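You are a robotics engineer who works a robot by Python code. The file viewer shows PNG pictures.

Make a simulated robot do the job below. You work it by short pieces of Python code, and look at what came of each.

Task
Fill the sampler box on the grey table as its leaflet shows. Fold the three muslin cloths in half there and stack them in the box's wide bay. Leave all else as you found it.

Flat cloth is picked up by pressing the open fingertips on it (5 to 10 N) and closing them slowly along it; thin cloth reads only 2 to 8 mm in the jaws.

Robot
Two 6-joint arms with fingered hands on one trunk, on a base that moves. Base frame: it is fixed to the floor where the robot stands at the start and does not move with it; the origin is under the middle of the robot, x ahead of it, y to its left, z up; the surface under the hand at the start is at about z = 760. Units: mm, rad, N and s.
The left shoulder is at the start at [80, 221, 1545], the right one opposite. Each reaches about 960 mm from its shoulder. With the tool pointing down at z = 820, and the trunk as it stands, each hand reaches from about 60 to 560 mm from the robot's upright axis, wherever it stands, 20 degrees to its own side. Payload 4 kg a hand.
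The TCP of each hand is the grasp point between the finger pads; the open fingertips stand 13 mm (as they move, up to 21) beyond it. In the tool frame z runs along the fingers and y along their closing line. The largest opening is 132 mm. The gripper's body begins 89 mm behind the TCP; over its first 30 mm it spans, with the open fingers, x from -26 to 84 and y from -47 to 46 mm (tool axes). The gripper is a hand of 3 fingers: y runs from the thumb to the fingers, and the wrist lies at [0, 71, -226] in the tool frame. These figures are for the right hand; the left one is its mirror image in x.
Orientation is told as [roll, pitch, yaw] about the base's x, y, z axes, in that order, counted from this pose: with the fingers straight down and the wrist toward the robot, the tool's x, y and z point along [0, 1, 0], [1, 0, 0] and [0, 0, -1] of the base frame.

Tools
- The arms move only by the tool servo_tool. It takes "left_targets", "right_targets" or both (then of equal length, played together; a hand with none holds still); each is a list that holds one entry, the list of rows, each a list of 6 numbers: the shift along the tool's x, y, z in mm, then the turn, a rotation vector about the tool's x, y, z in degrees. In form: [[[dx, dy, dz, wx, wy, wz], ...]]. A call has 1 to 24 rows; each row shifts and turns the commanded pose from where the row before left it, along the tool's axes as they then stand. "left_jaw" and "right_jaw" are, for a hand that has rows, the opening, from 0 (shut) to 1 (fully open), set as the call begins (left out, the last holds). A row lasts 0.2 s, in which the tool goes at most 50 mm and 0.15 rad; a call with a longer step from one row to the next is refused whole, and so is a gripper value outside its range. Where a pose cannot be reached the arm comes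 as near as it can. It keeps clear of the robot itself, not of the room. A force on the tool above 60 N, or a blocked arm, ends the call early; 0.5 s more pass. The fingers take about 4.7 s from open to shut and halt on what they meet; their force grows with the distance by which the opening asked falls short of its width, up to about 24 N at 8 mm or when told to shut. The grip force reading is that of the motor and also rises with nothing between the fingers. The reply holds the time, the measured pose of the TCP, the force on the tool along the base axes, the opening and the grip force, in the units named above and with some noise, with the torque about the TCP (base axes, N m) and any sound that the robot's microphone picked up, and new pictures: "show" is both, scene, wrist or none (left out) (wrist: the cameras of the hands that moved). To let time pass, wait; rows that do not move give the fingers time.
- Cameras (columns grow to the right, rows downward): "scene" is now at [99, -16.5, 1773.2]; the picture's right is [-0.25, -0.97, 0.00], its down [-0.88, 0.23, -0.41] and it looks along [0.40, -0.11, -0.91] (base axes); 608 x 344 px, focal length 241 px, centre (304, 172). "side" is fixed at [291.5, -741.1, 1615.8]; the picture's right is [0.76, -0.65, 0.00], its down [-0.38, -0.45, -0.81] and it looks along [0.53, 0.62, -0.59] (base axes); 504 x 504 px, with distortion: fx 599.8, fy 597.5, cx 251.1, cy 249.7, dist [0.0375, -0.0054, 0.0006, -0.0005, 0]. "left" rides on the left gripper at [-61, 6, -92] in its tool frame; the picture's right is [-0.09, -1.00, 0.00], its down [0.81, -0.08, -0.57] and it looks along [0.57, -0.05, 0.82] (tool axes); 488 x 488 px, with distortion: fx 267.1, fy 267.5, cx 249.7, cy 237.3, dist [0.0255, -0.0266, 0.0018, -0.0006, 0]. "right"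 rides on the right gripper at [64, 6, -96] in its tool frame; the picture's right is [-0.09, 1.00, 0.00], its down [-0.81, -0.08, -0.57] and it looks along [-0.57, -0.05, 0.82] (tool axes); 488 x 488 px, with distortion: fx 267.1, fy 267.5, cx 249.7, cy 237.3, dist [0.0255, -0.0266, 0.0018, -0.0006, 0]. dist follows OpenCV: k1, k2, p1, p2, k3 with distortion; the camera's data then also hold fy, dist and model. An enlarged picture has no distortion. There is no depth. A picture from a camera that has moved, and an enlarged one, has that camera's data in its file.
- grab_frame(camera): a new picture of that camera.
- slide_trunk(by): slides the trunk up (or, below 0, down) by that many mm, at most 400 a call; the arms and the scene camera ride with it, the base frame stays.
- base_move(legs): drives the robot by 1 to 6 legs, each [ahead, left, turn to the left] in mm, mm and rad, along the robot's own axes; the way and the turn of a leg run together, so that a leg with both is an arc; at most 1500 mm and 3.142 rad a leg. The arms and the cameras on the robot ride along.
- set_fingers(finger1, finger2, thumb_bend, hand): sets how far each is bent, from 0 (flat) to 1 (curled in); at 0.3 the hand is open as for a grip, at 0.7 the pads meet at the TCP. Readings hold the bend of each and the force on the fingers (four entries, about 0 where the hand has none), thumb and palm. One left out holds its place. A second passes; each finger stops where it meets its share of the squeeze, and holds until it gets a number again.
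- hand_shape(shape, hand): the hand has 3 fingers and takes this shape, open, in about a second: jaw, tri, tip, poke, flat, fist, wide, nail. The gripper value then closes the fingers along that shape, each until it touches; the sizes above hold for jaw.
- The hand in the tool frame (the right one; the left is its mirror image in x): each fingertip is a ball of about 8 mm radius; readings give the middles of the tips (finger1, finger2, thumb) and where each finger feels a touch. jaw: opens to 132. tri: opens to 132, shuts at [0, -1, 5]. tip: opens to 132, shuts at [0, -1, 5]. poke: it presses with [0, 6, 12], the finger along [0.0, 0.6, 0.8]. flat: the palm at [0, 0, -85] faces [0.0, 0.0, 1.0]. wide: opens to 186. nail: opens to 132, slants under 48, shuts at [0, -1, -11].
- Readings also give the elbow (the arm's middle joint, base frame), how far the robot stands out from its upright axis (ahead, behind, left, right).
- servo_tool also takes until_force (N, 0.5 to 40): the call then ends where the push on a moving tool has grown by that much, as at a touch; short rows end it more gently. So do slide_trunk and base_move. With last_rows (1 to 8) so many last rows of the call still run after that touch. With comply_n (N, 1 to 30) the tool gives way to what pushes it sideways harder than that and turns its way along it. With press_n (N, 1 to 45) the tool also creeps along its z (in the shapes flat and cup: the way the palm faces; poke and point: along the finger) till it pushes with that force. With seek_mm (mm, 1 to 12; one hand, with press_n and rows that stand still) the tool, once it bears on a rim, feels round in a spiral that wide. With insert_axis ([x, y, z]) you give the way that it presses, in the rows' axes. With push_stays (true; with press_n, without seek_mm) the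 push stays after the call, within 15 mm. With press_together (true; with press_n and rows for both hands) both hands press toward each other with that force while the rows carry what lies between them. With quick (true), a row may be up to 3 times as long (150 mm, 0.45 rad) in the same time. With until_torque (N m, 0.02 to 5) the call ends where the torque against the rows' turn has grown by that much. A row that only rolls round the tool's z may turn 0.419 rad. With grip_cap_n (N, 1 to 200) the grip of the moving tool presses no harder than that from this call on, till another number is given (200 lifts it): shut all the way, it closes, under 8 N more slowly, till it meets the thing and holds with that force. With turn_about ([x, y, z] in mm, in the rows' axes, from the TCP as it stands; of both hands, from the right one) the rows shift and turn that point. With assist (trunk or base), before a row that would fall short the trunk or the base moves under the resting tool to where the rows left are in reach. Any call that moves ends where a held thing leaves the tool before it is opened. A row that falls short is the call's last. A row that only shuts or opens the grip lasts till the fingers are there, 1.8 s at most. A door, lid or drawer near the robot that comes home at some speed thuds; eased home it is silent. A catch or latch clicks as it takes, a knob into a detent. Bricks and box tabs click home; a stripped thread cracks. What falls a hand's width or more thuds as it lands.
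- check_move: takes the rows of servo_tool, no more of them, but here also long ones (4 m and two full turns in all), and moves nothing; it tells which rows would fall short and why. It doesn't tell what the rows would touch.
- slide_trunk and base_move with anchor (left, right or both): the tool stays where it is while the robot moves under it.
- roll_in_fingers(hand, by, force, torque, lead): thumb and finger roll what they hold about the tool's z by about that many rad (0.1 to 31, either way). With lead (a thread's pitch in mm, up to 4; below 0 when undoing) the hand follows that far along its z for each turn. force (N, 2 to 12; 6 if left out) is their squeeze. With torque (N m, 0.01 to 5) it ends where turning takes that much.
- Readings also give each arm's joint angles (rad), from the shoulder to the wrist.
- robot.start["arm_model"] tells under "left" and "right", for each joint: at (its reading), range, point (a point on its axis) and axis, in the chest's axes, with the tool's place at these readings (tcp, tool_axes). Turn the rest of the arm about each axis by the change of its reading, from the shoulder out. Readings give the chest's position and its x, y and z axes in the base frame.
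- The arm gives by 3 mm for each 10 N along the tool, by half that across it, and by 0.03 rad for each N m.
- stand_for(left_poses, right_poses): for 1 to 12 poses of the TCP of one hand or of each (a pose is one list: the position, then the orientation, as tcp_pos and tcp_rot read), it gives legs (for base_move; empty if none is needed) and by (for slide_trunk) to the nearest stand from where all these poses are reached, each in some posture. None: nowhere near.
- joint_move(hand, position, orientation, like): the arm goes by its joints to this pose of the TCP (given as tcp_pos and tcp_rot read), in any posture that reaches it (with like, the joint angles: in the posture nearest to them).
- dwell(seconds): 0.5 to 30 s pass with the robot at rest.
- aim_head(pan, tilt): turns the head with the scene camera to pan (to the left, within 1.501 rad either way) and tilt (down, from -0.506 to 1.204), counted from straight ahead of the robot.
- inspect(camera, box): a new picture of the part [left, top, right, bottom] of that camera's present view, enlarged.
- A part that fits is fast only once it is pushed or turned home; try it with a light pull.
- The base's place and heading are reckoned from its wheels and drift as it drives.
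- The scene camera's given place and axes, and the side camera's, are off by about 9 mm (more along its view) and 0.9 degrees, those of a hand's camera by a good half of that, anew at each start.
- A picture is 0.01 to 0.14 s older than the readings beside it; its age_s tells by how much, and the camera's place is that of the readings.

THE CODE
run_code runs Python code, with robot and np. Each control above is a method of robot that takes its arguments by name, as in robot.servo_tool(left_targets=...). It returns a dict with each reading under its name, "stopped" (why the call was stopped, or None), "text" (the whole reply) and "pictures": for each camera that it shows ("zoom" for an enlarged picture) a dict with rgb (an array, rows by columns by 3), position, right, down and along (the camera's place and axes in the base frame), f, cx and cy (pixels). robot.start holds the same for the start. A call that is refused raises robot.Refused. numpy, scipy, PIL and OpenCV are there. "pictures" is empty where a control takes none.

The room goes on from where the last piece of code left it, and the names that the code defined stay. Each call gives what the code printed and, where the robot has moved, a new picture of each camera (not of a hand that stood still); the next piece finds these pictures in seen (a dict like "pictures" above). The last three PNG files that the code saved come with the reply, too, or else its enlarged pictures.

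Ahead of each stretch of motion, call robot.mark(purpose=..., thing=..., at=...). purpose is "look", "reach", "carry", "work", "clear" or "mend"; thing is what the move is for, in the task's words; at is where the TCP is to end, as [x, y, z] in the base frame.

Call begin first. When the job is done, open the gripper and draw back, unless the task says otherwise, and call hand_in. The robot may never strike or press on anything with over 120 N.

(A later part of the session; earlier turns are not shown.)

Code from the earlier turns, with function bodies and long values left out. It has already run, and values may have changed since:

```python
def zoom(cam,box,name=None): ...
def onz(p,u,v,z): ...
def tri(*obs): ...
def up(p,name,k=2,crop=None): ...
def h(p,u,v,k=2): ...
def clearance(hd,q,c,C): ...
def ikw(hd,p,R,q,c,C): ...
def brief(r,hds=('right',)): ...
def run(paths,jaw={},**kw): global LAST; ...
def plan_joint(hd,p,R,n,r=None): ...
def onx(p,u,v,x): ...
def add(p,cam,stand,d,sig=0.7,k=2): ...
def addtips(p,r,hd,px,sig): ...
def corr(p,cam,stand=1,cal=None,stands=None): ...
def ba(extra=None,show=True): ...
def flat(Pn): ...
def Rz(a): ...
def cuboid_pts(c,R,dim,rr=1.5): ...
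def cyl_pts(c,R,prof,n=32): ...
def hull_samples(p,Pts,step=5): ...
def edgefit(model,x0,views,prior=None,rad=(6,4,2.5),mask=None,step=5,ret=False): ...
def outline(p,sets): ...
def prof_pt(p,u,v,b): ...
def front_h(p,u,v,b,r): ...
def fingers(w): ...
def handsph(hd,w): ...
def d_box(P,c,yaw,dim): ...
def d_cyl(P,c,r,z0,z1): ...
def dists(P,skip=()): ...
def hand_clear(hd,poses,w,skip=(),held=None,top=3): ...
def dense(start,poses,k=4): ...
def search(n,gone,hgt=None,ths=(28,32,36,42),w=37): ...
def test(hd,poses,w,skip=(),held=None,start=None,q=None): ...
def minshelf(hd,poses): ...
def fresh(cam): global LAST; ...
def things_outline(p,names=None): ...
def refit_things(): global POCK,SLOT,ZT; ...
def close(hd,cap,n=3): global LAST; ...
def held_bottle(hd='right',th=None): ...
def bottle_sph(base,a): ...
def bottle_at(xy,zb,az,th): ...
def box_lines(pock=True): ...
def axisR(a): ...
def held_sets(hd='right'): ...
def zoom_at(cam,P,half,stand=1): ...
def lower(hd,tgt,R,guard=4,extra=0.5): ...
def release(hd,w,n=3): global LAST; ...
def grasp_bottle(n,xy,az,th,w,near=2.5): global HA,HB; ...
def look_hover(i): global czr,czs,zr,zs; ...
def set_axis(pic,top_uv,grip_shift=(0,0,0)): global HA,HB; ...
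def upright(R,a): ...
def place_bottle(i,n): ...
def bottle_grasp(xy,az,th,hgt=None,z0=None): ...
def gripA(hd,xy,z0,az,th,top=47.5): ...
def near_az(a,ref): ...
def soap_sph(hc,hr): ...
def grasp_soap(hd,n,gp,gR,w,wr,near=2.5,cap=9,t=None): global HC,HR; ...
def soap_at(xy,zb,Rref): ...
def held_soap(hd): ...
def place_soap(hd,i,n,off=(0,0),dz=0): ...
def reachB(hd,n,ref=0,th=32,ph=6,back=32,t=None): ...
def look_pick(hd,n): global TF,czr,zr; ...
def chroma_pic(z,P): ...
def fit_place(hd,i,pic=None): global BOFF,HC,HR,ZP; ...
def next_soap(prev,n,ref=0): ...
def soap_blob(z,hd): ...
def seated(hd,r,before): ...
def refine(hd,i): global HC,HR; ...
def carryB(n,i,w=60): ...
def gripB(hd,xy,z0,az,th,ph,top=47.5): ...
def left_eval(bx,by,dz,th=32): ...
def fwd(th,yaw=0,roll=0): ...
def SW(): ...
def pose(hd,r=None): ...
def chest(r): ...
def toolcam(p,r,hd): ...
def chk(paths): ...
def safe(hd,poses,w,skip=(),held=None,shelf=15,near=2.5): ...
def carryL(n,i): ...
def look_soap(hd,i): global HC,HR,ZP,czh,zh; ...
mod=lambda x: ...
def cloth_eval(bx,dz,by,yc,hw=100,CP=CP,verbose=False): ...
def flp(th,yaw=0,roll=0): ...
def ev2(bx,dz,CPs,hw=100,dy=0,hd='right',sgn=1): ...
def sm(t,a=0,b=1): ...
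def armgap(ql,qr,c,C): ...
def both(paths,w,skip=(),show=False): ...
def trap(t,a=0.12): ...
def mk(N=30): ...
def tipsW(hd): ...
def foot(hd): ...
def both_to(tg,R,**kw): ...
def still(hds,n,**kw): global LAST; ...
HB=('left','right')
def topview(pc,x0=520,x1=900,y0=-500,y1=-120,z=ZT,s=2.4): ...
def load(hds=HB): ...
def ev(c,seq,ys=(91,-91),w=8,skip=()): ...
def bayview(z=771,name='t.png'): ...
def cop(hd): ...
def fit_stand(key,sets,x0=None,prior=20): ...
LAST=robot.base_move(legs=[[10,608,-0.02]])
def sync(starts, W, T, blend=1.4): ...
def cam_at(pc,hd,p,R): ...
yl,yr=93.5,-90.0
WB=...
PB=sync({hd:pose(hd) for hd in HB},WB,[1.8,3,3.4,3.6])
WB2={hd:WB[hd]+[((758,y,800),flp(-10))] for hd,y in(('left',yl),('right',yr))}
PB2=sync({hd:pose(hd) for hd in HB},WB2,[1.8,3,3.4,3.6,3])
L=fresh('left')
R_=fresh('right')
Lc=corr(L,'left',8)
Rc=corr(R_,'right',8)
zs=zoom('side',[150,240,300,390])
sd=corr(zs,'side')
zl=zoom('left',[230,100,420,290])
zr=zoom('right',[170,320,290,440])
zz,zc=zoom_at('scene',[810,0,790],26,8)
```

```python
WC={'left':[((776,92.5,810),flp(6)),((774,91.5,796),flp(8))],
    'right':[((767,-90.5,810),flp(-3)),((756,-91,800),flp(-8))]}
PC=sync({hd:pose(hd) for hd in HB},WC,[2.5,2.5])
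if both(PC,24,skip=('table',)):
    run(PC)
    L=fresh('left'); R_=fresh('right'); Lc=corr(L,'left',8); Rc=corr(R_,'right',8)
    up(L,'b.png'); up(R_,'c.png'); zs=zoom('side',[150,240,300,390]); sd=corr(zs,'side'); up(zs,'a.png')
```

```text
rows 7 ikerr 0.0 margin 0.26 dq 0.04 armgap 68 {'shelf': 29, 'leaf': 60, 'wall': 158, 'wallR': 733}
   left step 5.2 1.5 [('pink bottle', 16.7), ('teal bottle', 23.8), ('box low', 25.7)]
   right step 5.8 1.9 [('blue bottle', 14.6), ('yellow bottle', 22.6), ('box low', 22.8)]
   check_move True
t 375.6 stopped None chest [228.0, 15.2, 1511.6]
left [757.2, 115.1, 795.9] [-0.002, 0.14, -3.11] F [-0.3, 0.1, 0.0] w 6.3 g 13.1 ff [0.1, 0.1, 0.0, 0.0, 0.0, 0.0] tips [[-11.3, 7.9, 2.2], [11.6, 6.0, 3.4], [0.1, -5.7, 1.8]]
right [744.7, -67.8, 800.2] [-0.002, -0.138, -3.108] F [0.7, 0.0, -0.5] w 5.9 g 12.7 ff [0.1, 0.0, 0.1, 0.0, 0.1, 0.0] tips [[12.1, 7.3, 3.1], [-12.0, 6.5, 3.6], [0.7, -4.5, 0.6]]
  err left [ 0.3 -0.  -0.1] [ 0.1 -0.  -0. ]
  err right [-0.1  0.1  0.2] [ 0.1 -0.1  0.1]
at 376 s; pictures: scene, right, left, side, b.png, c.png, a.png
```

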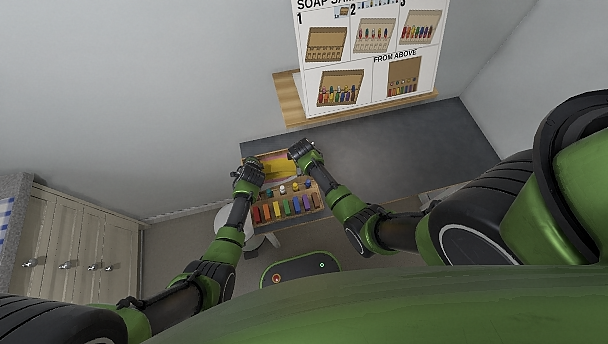

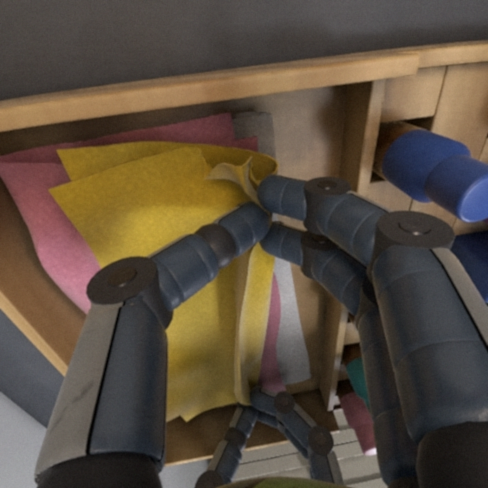

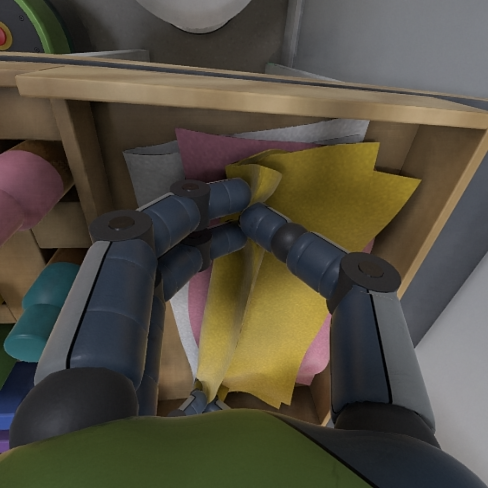

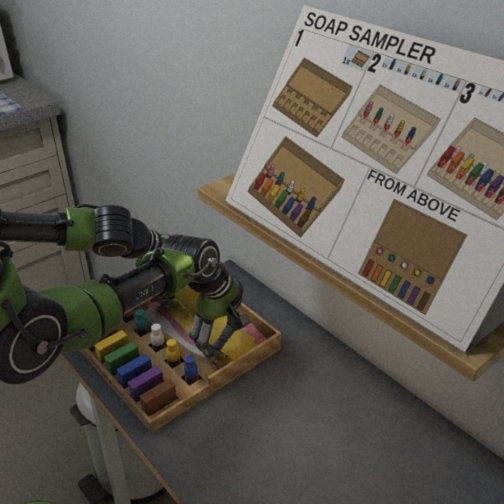

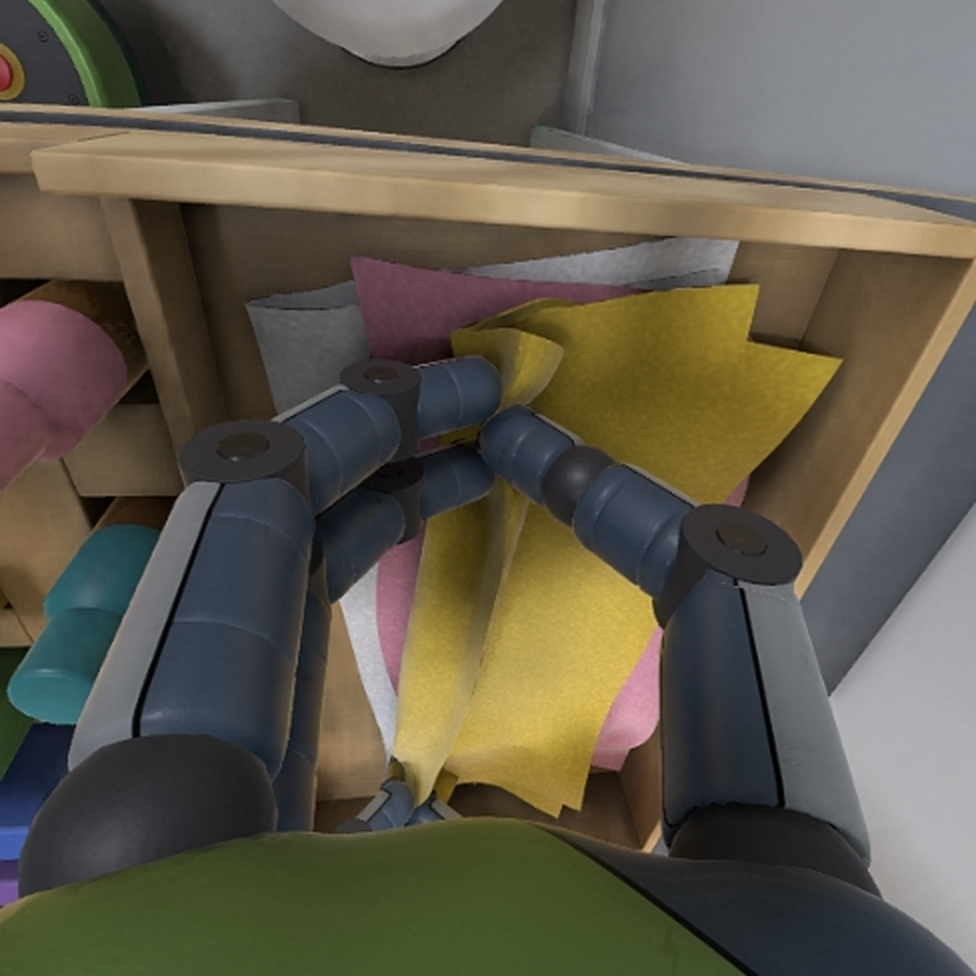

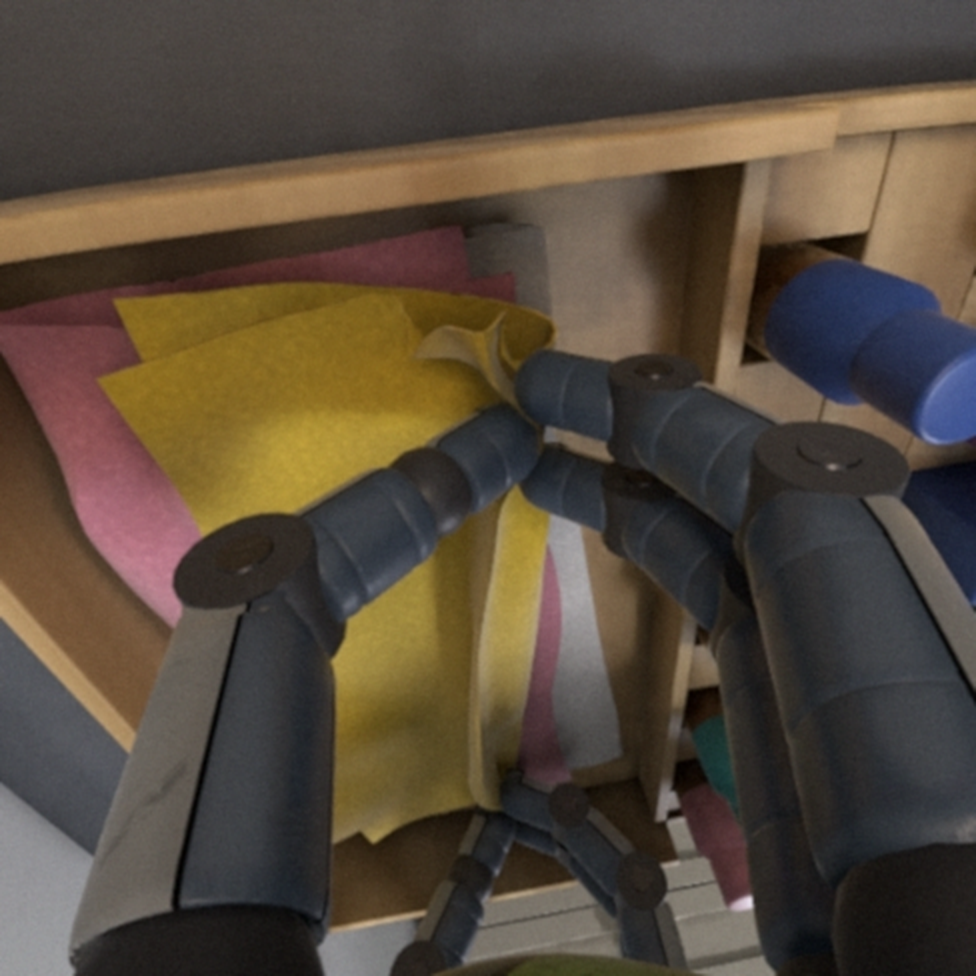

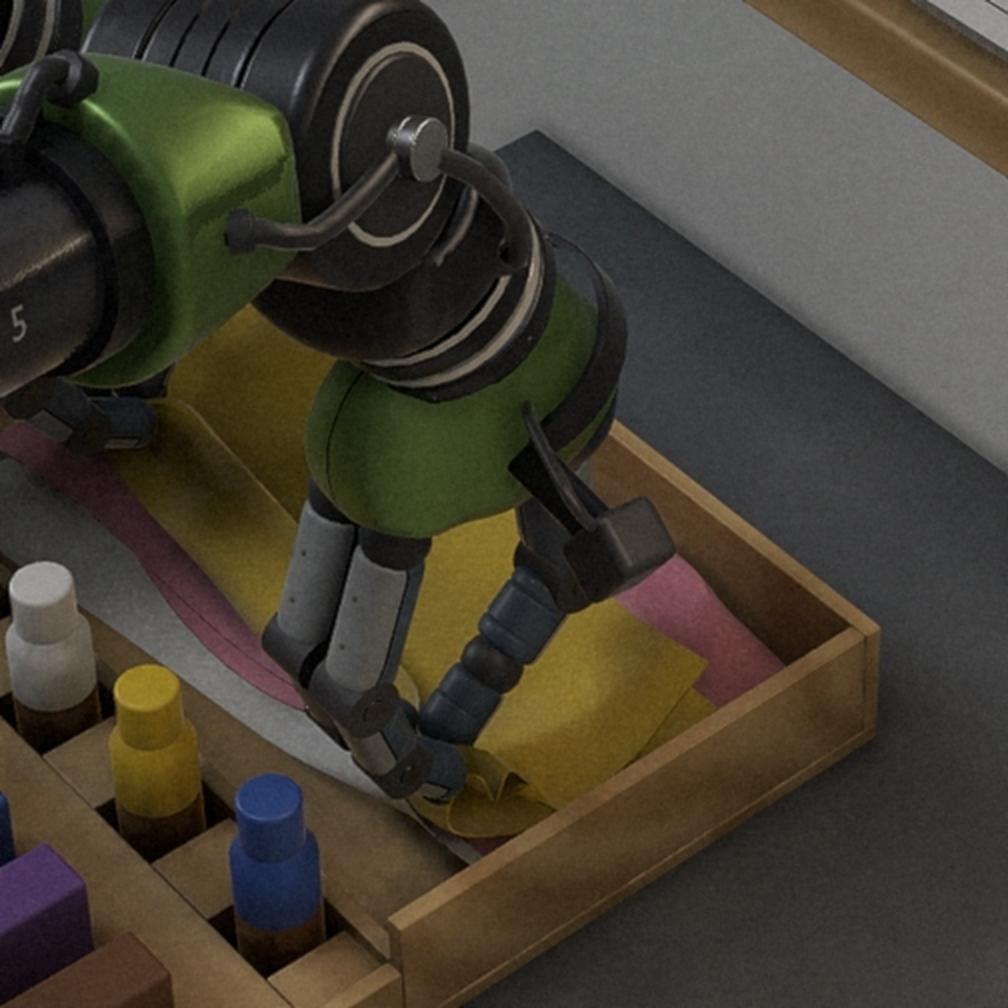

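```python
print('left A',tri(h(Lc,758,284),h(Rc,376,842)))
print('left B',[onz(*h(Lc,842,359),z).round(1) for z in (778,786)])
print('right top',tri(h(Rc,98,380),h(sd,708,662)),tri(h(Rc,98,380),h(Lc,581,809)))
print('right bottom',tri(h(Rc,114,299),h(Lc,558,818)))
zl=zoom('left',[200,110,320,230]); up(zl,'b.png')
zr=zoom('right',[180,110,300,230]); up(zr,'c.png')
```

```text
left A (array([837.9, 126.1, 780. ]), [0.9, 0.9])
left B [array([871.5, 107. , 778. ]), array([864. , 110.3, 786. ])]
right top (array([ 834.9, -116.2,  794.8]), [1.5, 1.5]) (array([ 834.5, -116.5,  795.5]), [1.4, 1.4])
right bottom (array([ 826., -130.,  793.]), [1.5, 1.5])
at 376 s; pictures: b.png, c.png
```

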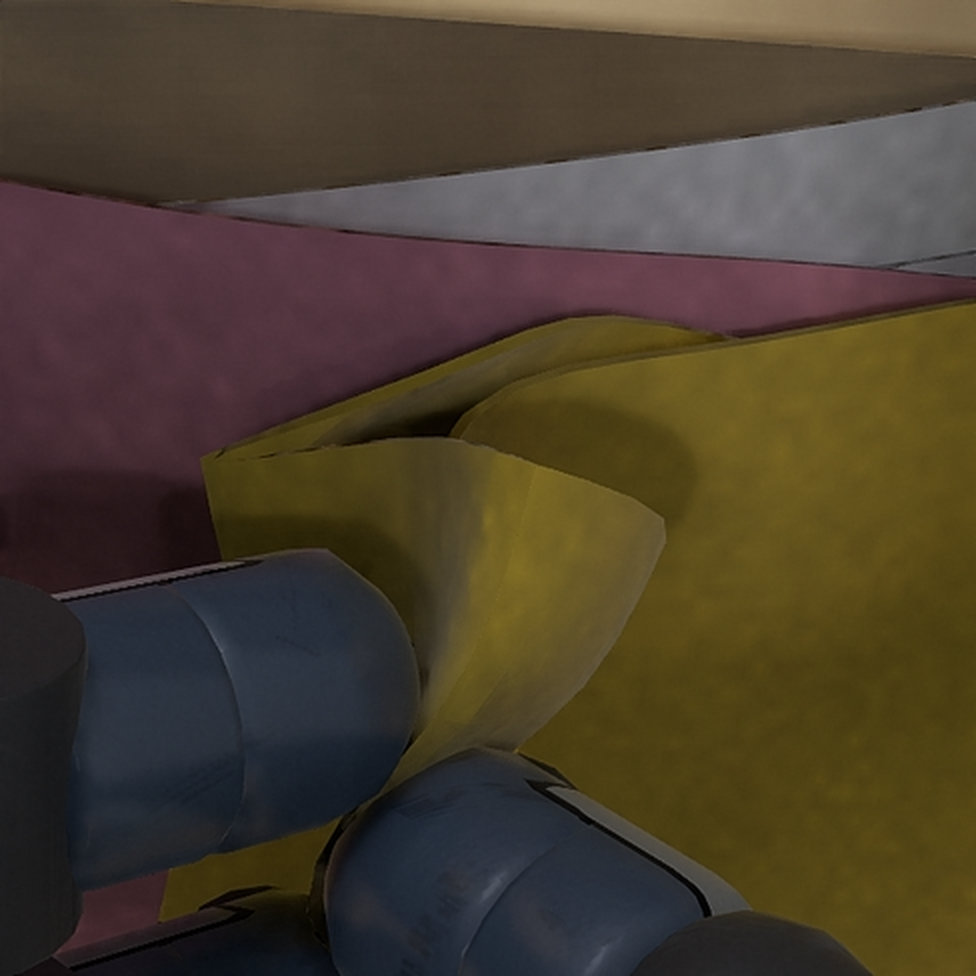

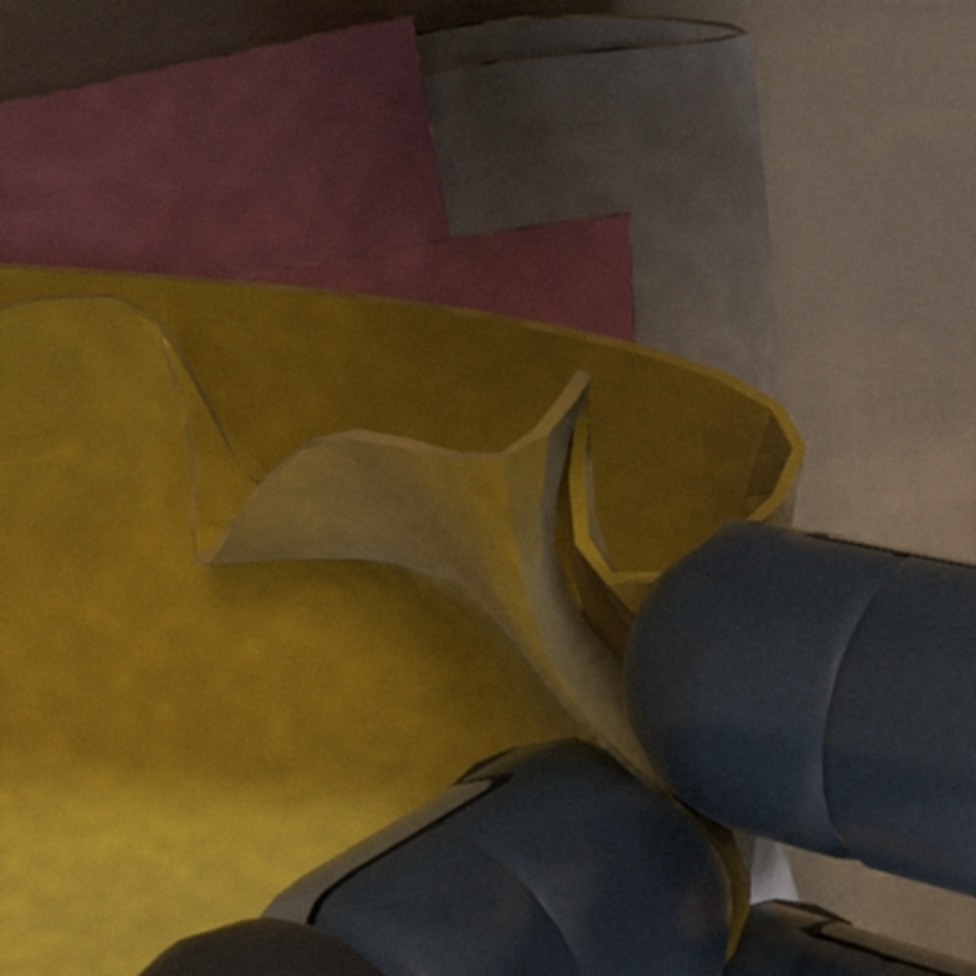

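```python
WD={'left':[((764,92,798),flp(0)),((753,92.5,799),flp(-9))]}
PD=sync({'left':pose('left')},WD,[2,2])
if both(PD,24,skip=('table',)):
    run(PD)
    robot.mark(purpose='clear',thing='yellow muslin cloth',at=[756,-91,800])
    still(HB,3,left_jaw=24/132,right_jaw=24/132)
    L=fresh('left'); R_=fresh('right'); Lc=corr(L,'left',8); Rc=corr(R_,'right',8)
    up(L,'b.png'); up(R_,'c.png'); zs=zoom('side',[150,240,300,390]); sd=corr(zs,'side'); up(zs,'a.png')
```

```text
rows 6 ikerr 0.0 margin 0.3 dq 0.08 armgap 68 {'shelf': 112, 'leaf': 178, 'wall': 161, 'wallR': 1028}
   left step 4.9 4.0 [('pink bottle', 13.0), ('box low', 20.0), ('teal bottle', 21.1)]
   check_move True
t 377.2 stopped None chest [228.3, 15.2, 1511.6]
left [735.0, 115.2, 798.5] [0.0, -0.157, -3.108] F [0.3, 0.6, 0.3] w 6.3 g 13.1 ff [0.0, 0.0, 0.1, 0.1, 0.0, 0.0] tips [[-11.3, 7.9, 2.2], [11.6, 6.0, 3.4], [0.1, -5.7, 1.8]]
  err left [-0.9 -0.2 -0.5] [ 0.  -0.   0.1]
t 378.6 stopped None chest [228.3, 15.2, 1511.6]
left [735.4, 115.2, 798.9] [0.0, -0.157, -3.108] F [0.4, 0.4, 0.3] w 24.1 g 0.1 ff [0.1, 0.0, 0.0, 0.0, 0.0, 0.0] tips [[-11.5, 19.6, 4.4], [12.2, 20.5, 4.5], [0.4, -21.7, 3.7]]
right [744.9, -67.9, 800.3] [-0.002, -0.136, -3.108] F [0.3, 0.4, -0.4] w 24.1 g 0.1 ff [0.1, 0.0, 0.0, 0.0, 0.0, 0.0] tips [[11.5, 20.4, 4.8], [-12.1, 19.9, 5.2], [0.6, -20.4, 3.3]]
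at 379 s; pictures: scene, right, left, side, b.png, c.png, a.png
```

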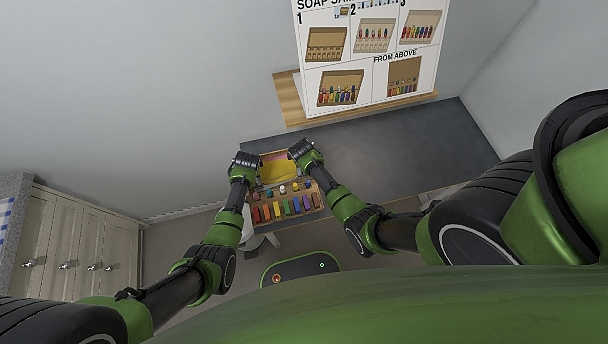

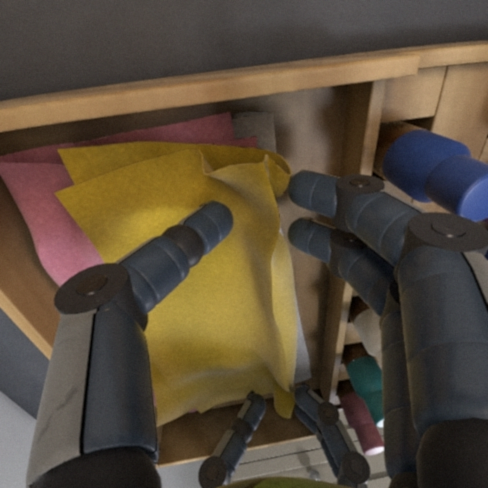

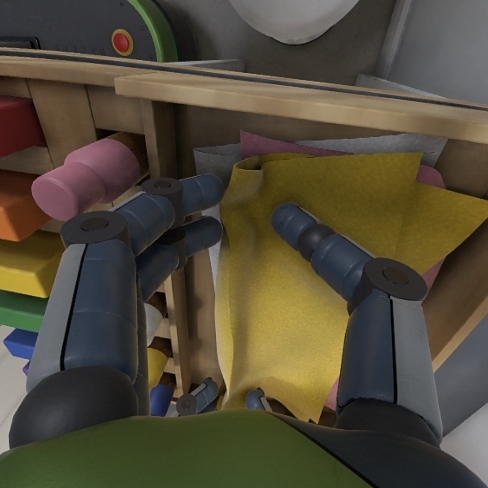

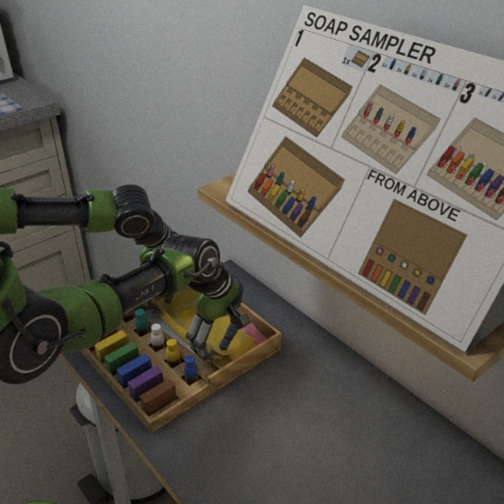

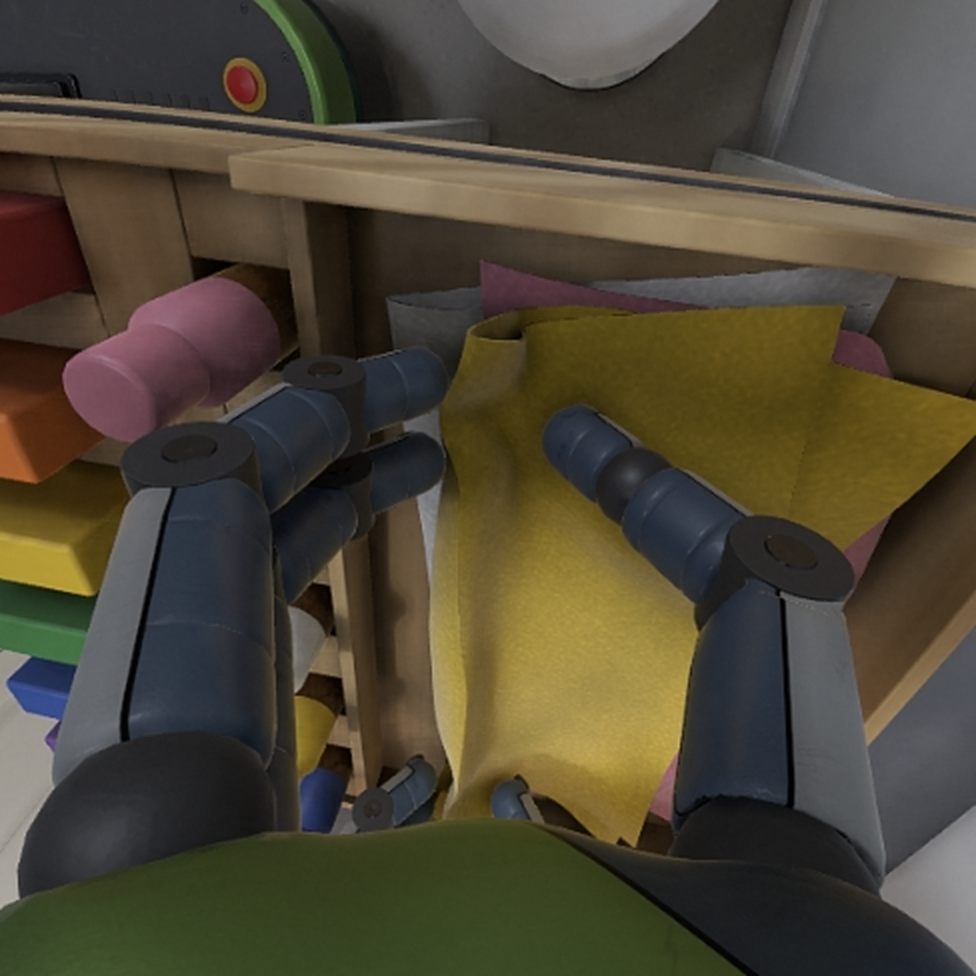

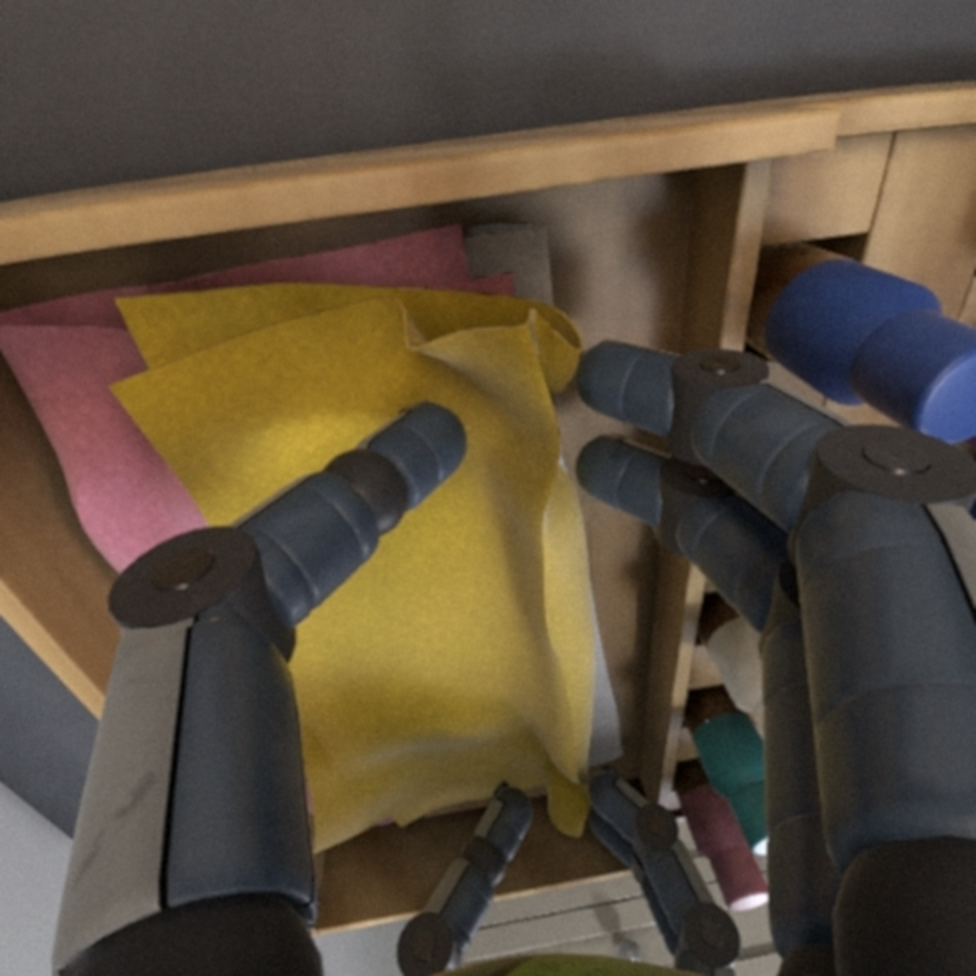

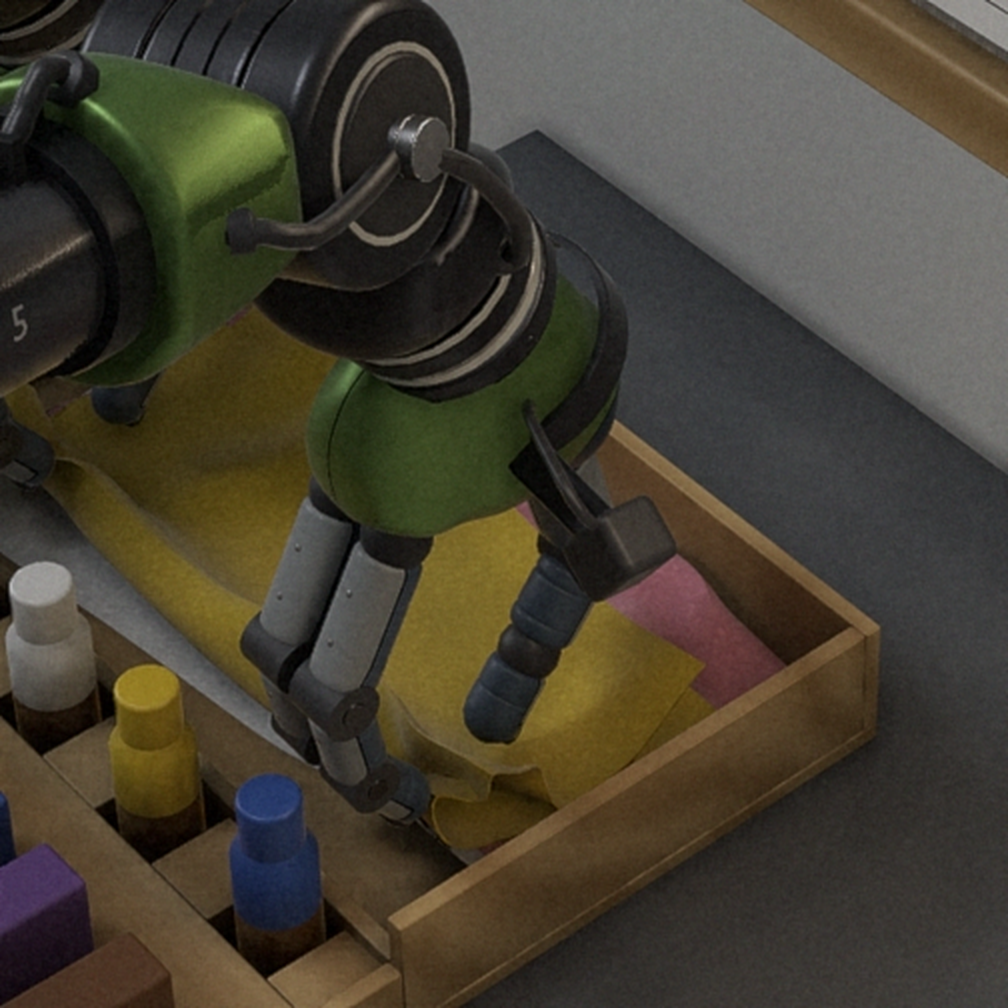

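```python
robot.mark(purpose='clear',thing='yellow muslin cloth',at=[765,-92,842])
WE={'left':[((753,92.5,822),flp(-9)),((770,96,838),flp(-8))],'right':[((756,-91,823),flp(-8)),((765,-92,840),flp(-6))]}
PE=sync({hd:pose(hd) for hd in HB},WE,[2.4,2])
if both(PE,24,skip=('table',)):
    run(PE)
    L=fresh('left'); R_=fresh('right'); Lc=corr(L,'left',8); Rc=corr(R_,'right',8)
    up(L,'b.png'); up(R_,'c.png'); zs=zoom('side',[150,240,300,390]); sd=corr(zs,'side'); up(zs,'a.png')
```

```text
rows 6 ikerr 0.0 margin 0.23 dq 0.04 armgap 68 {'shelf': -1, 'leaf': 27, 'wall': 146, 'wallR': 734}
   left step 10.5 0.4 [('pink bottle', 12.7), ('box low', 20.0), ('teal bottle', 20.7)]
   right step 9.1 0.9 [('blue bottle', 14.8), ('yellow bottle', 22.9), ('box low', 23.4)]
   check_move True
t 380.2 stopped None chest [228.3, 15.2, 1511.6]
left [752.5, 119.6, 837.5] [0.004, -0.141, -3.108] F [-0.6, -0.4, -0.1] w 24.1 g 0.1 ff [0.0, 0.0, 0.0, 0.0, 0.0, 0.1] tips [[-11.5, 19.6, 4.4], [12.2, 20.5, 4.5], [0.4, -21.7, 3.7]]
right [753.5, -69.3, 839.5] [0.003, -0.11, -3.11] F [-0.1, 0.1, -0.9] w 24.1 g 0.0 ff [0.1, 0.1, 0.0, 0.1, 0.0, 0.0] tips [[11.5, 20.4, 4.8], [-12.1, 19.9, 5.2], [0.6, -20.4, 3.3]]
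  err left [-0.2  0.1 -0.5] [-0.2  0.1  0.1]
  err right [-0.4 -0.7 -0.5] [-0.2  0.3 -0. ]
at 380 s; pictures: scene, right, left, side, b.png, c.png, a.png
```

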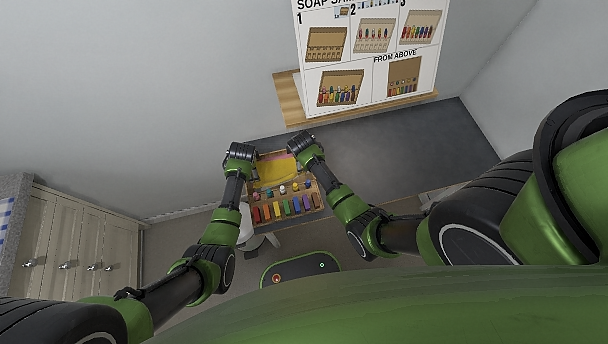

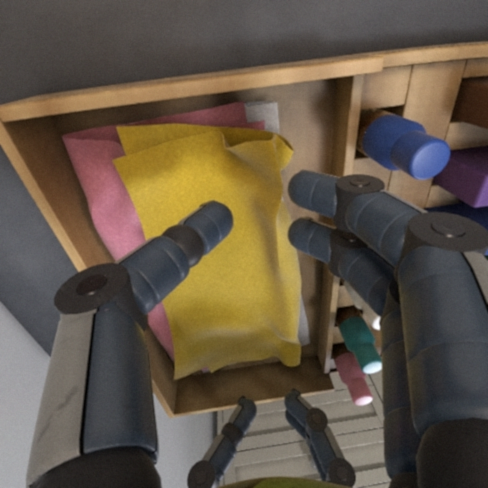

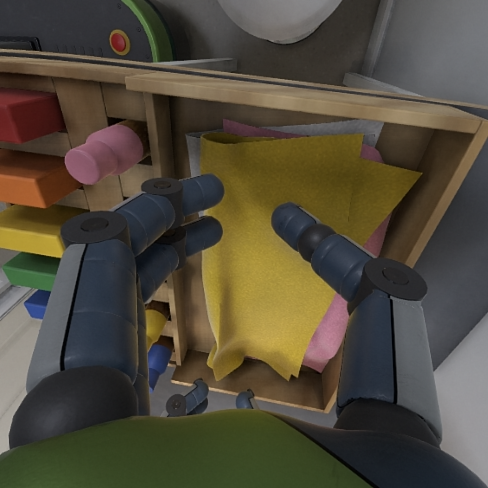

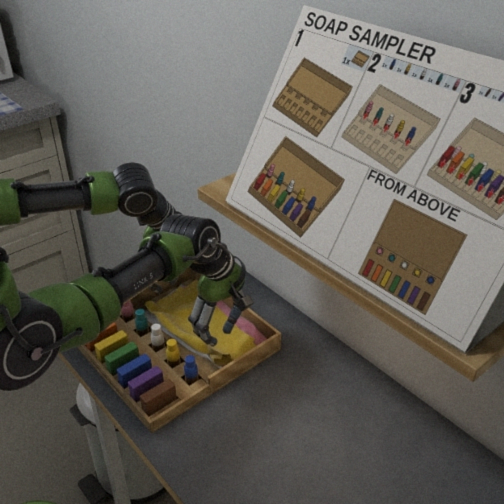

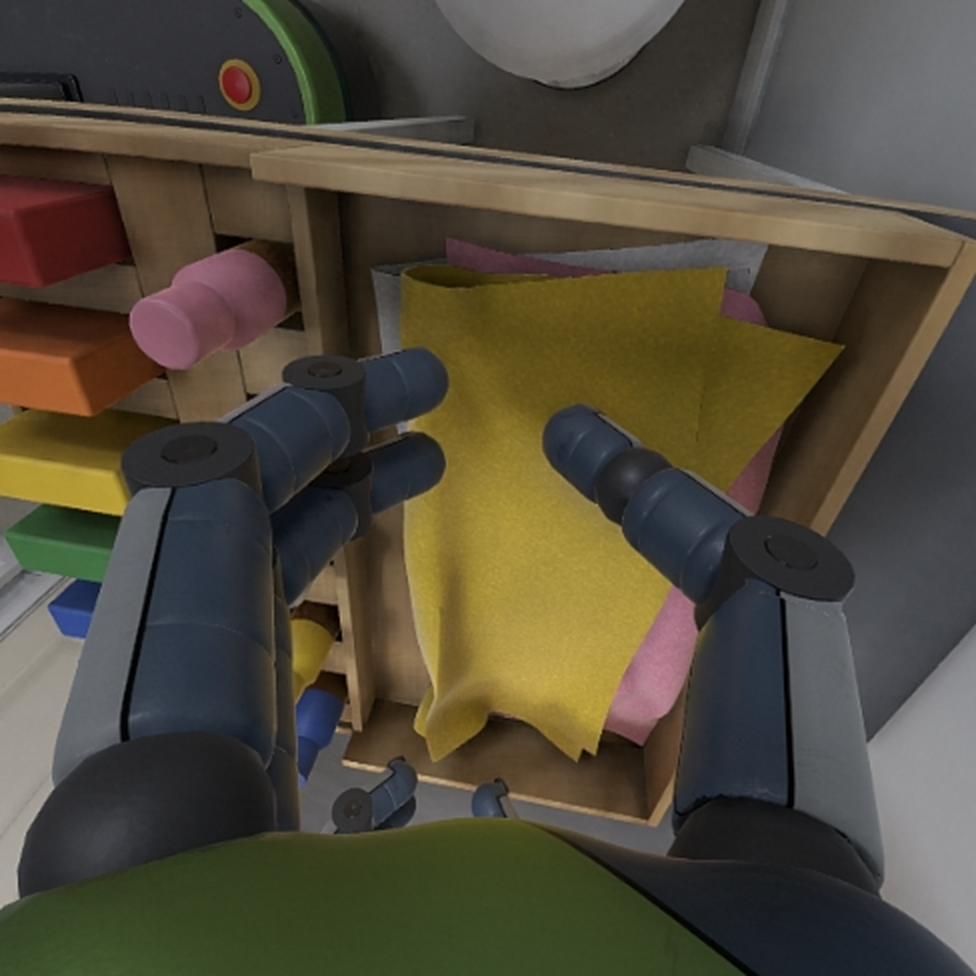

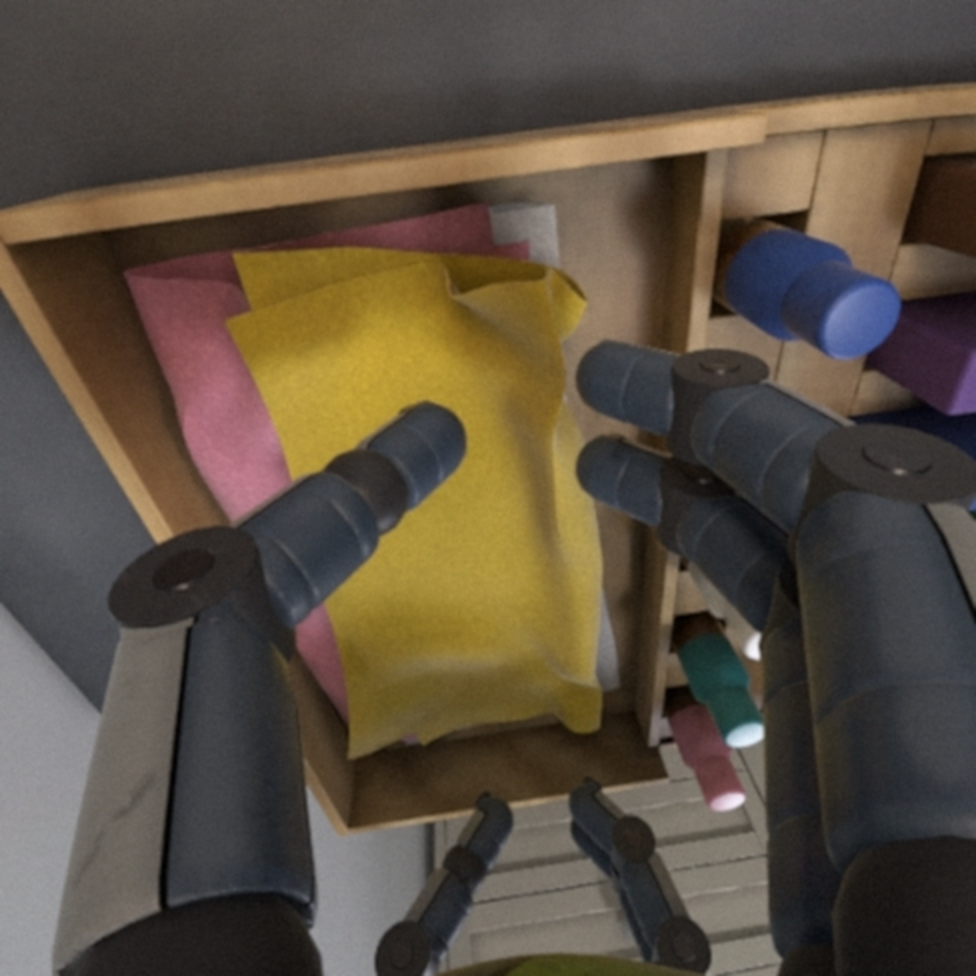

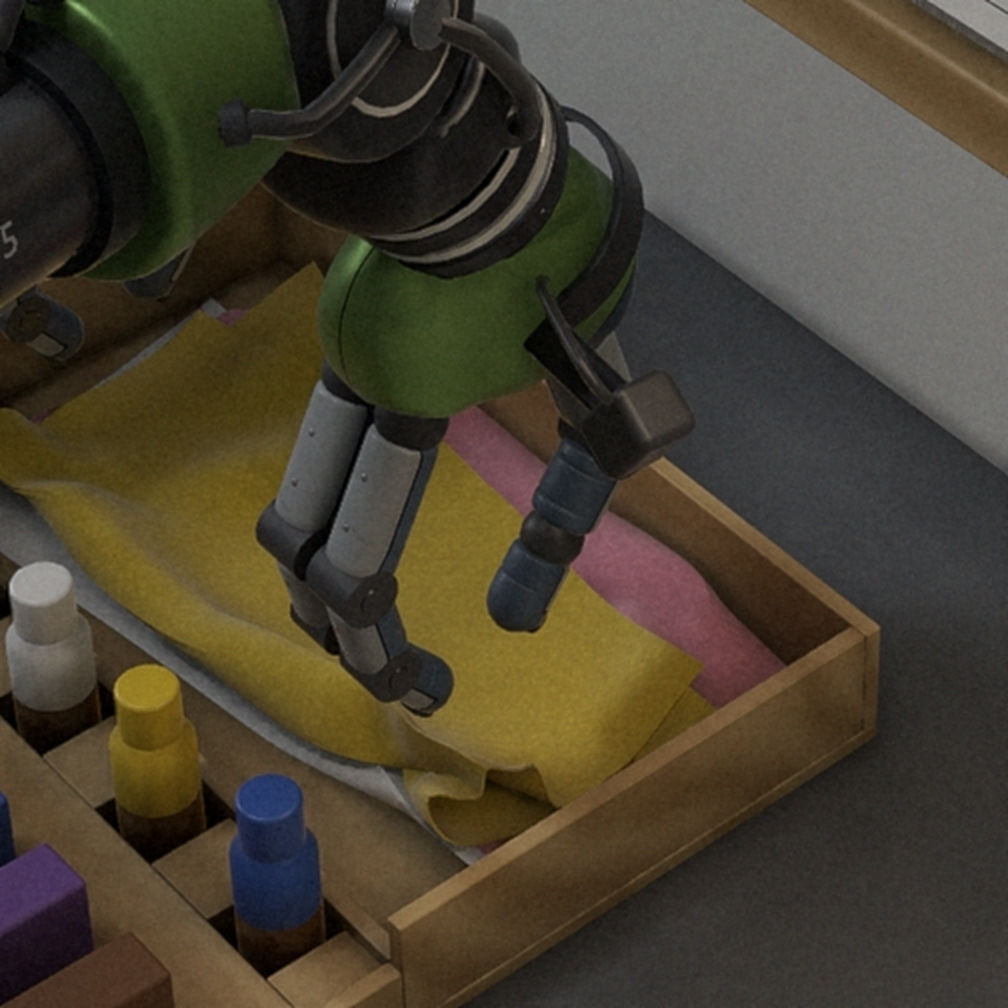

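```python
print('left A',tri(h(Lc,727,268),h(Rc,423,744)),tri(h(Lc,727,268),h(sd,200,310)))
print('left B',tri(h(Lc,846,346),h(Rc,351,758)),tri(h(Lc,846,346),h(sd,318,261)))
print('right top',tri(h(Rc,226,320),h(sd,702,662)),tri(h(Rc,226,320),h(Lc,596,755)))
print('right bottom',tri(h(Rc,233,253),h(Lc,579,760)))
print('right peak',tri(h(Rc,551,270),h(sd,478,800)),tri(h(Rc,551,270),h(Lc,436,762)))
print('right ridge2',tri(h(Rc,452,296),h(sd,486,770)))
print('right loop back',tri(h(Rc,585,301),h(sd,424,808)))
z2=zoom('side',[160,170,300,310]); up(z2,'a.png')
zz,zc=zoom_at('scene',[780,-60,1080],34,8); up(zz,'b.png')
bayview(782,'t.png')
c,C=chest(LAST); print(clearance('right',np.array(LAST['right_joint angles'],float),c,C))
print([l for l in LAST['text'].split('\n') if 'sound' in l.lower() or 'heard' in l.lower()])
```

```text
left A (array([825.7, 127.2, 775. ]), [1.5, 1.5]) (array([824.5, 127.4, 776. ]), [0.6, 0.6])
left B (array([861.2, 112.8, 785.1]), [0.2, 0.2]) (array([861.9, 112.6, 785.4]), [0.9, 0.9])
right top (array([ 835.7, -113.1,  791. ]), [1.4, 1.4]) (array([ 834.7, -114.3,  793. ]), [1.5, 1.5])
right bottom (array([ 828.4, -129.4,  789.1]), [1.5, 1.5])
right peak (array([ 749.8, -116.6,  795. ]), [0.6, 0.6]) (array([ 752. , -120.6,  808.6]), [0.4, 0.4])
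right ridge2 (array([ 771.9, -102.8,  778.4]), [7.9, 7.9])
right loop back (array([ 739.4, -105.4,  789.7]), [0.9, 0.9])
{'shelf': 0, 'leaf': 27, 'wall': 158, 'wallR': 734}
[]
at 380 s; pictures: a.png, b.png, t.png
```

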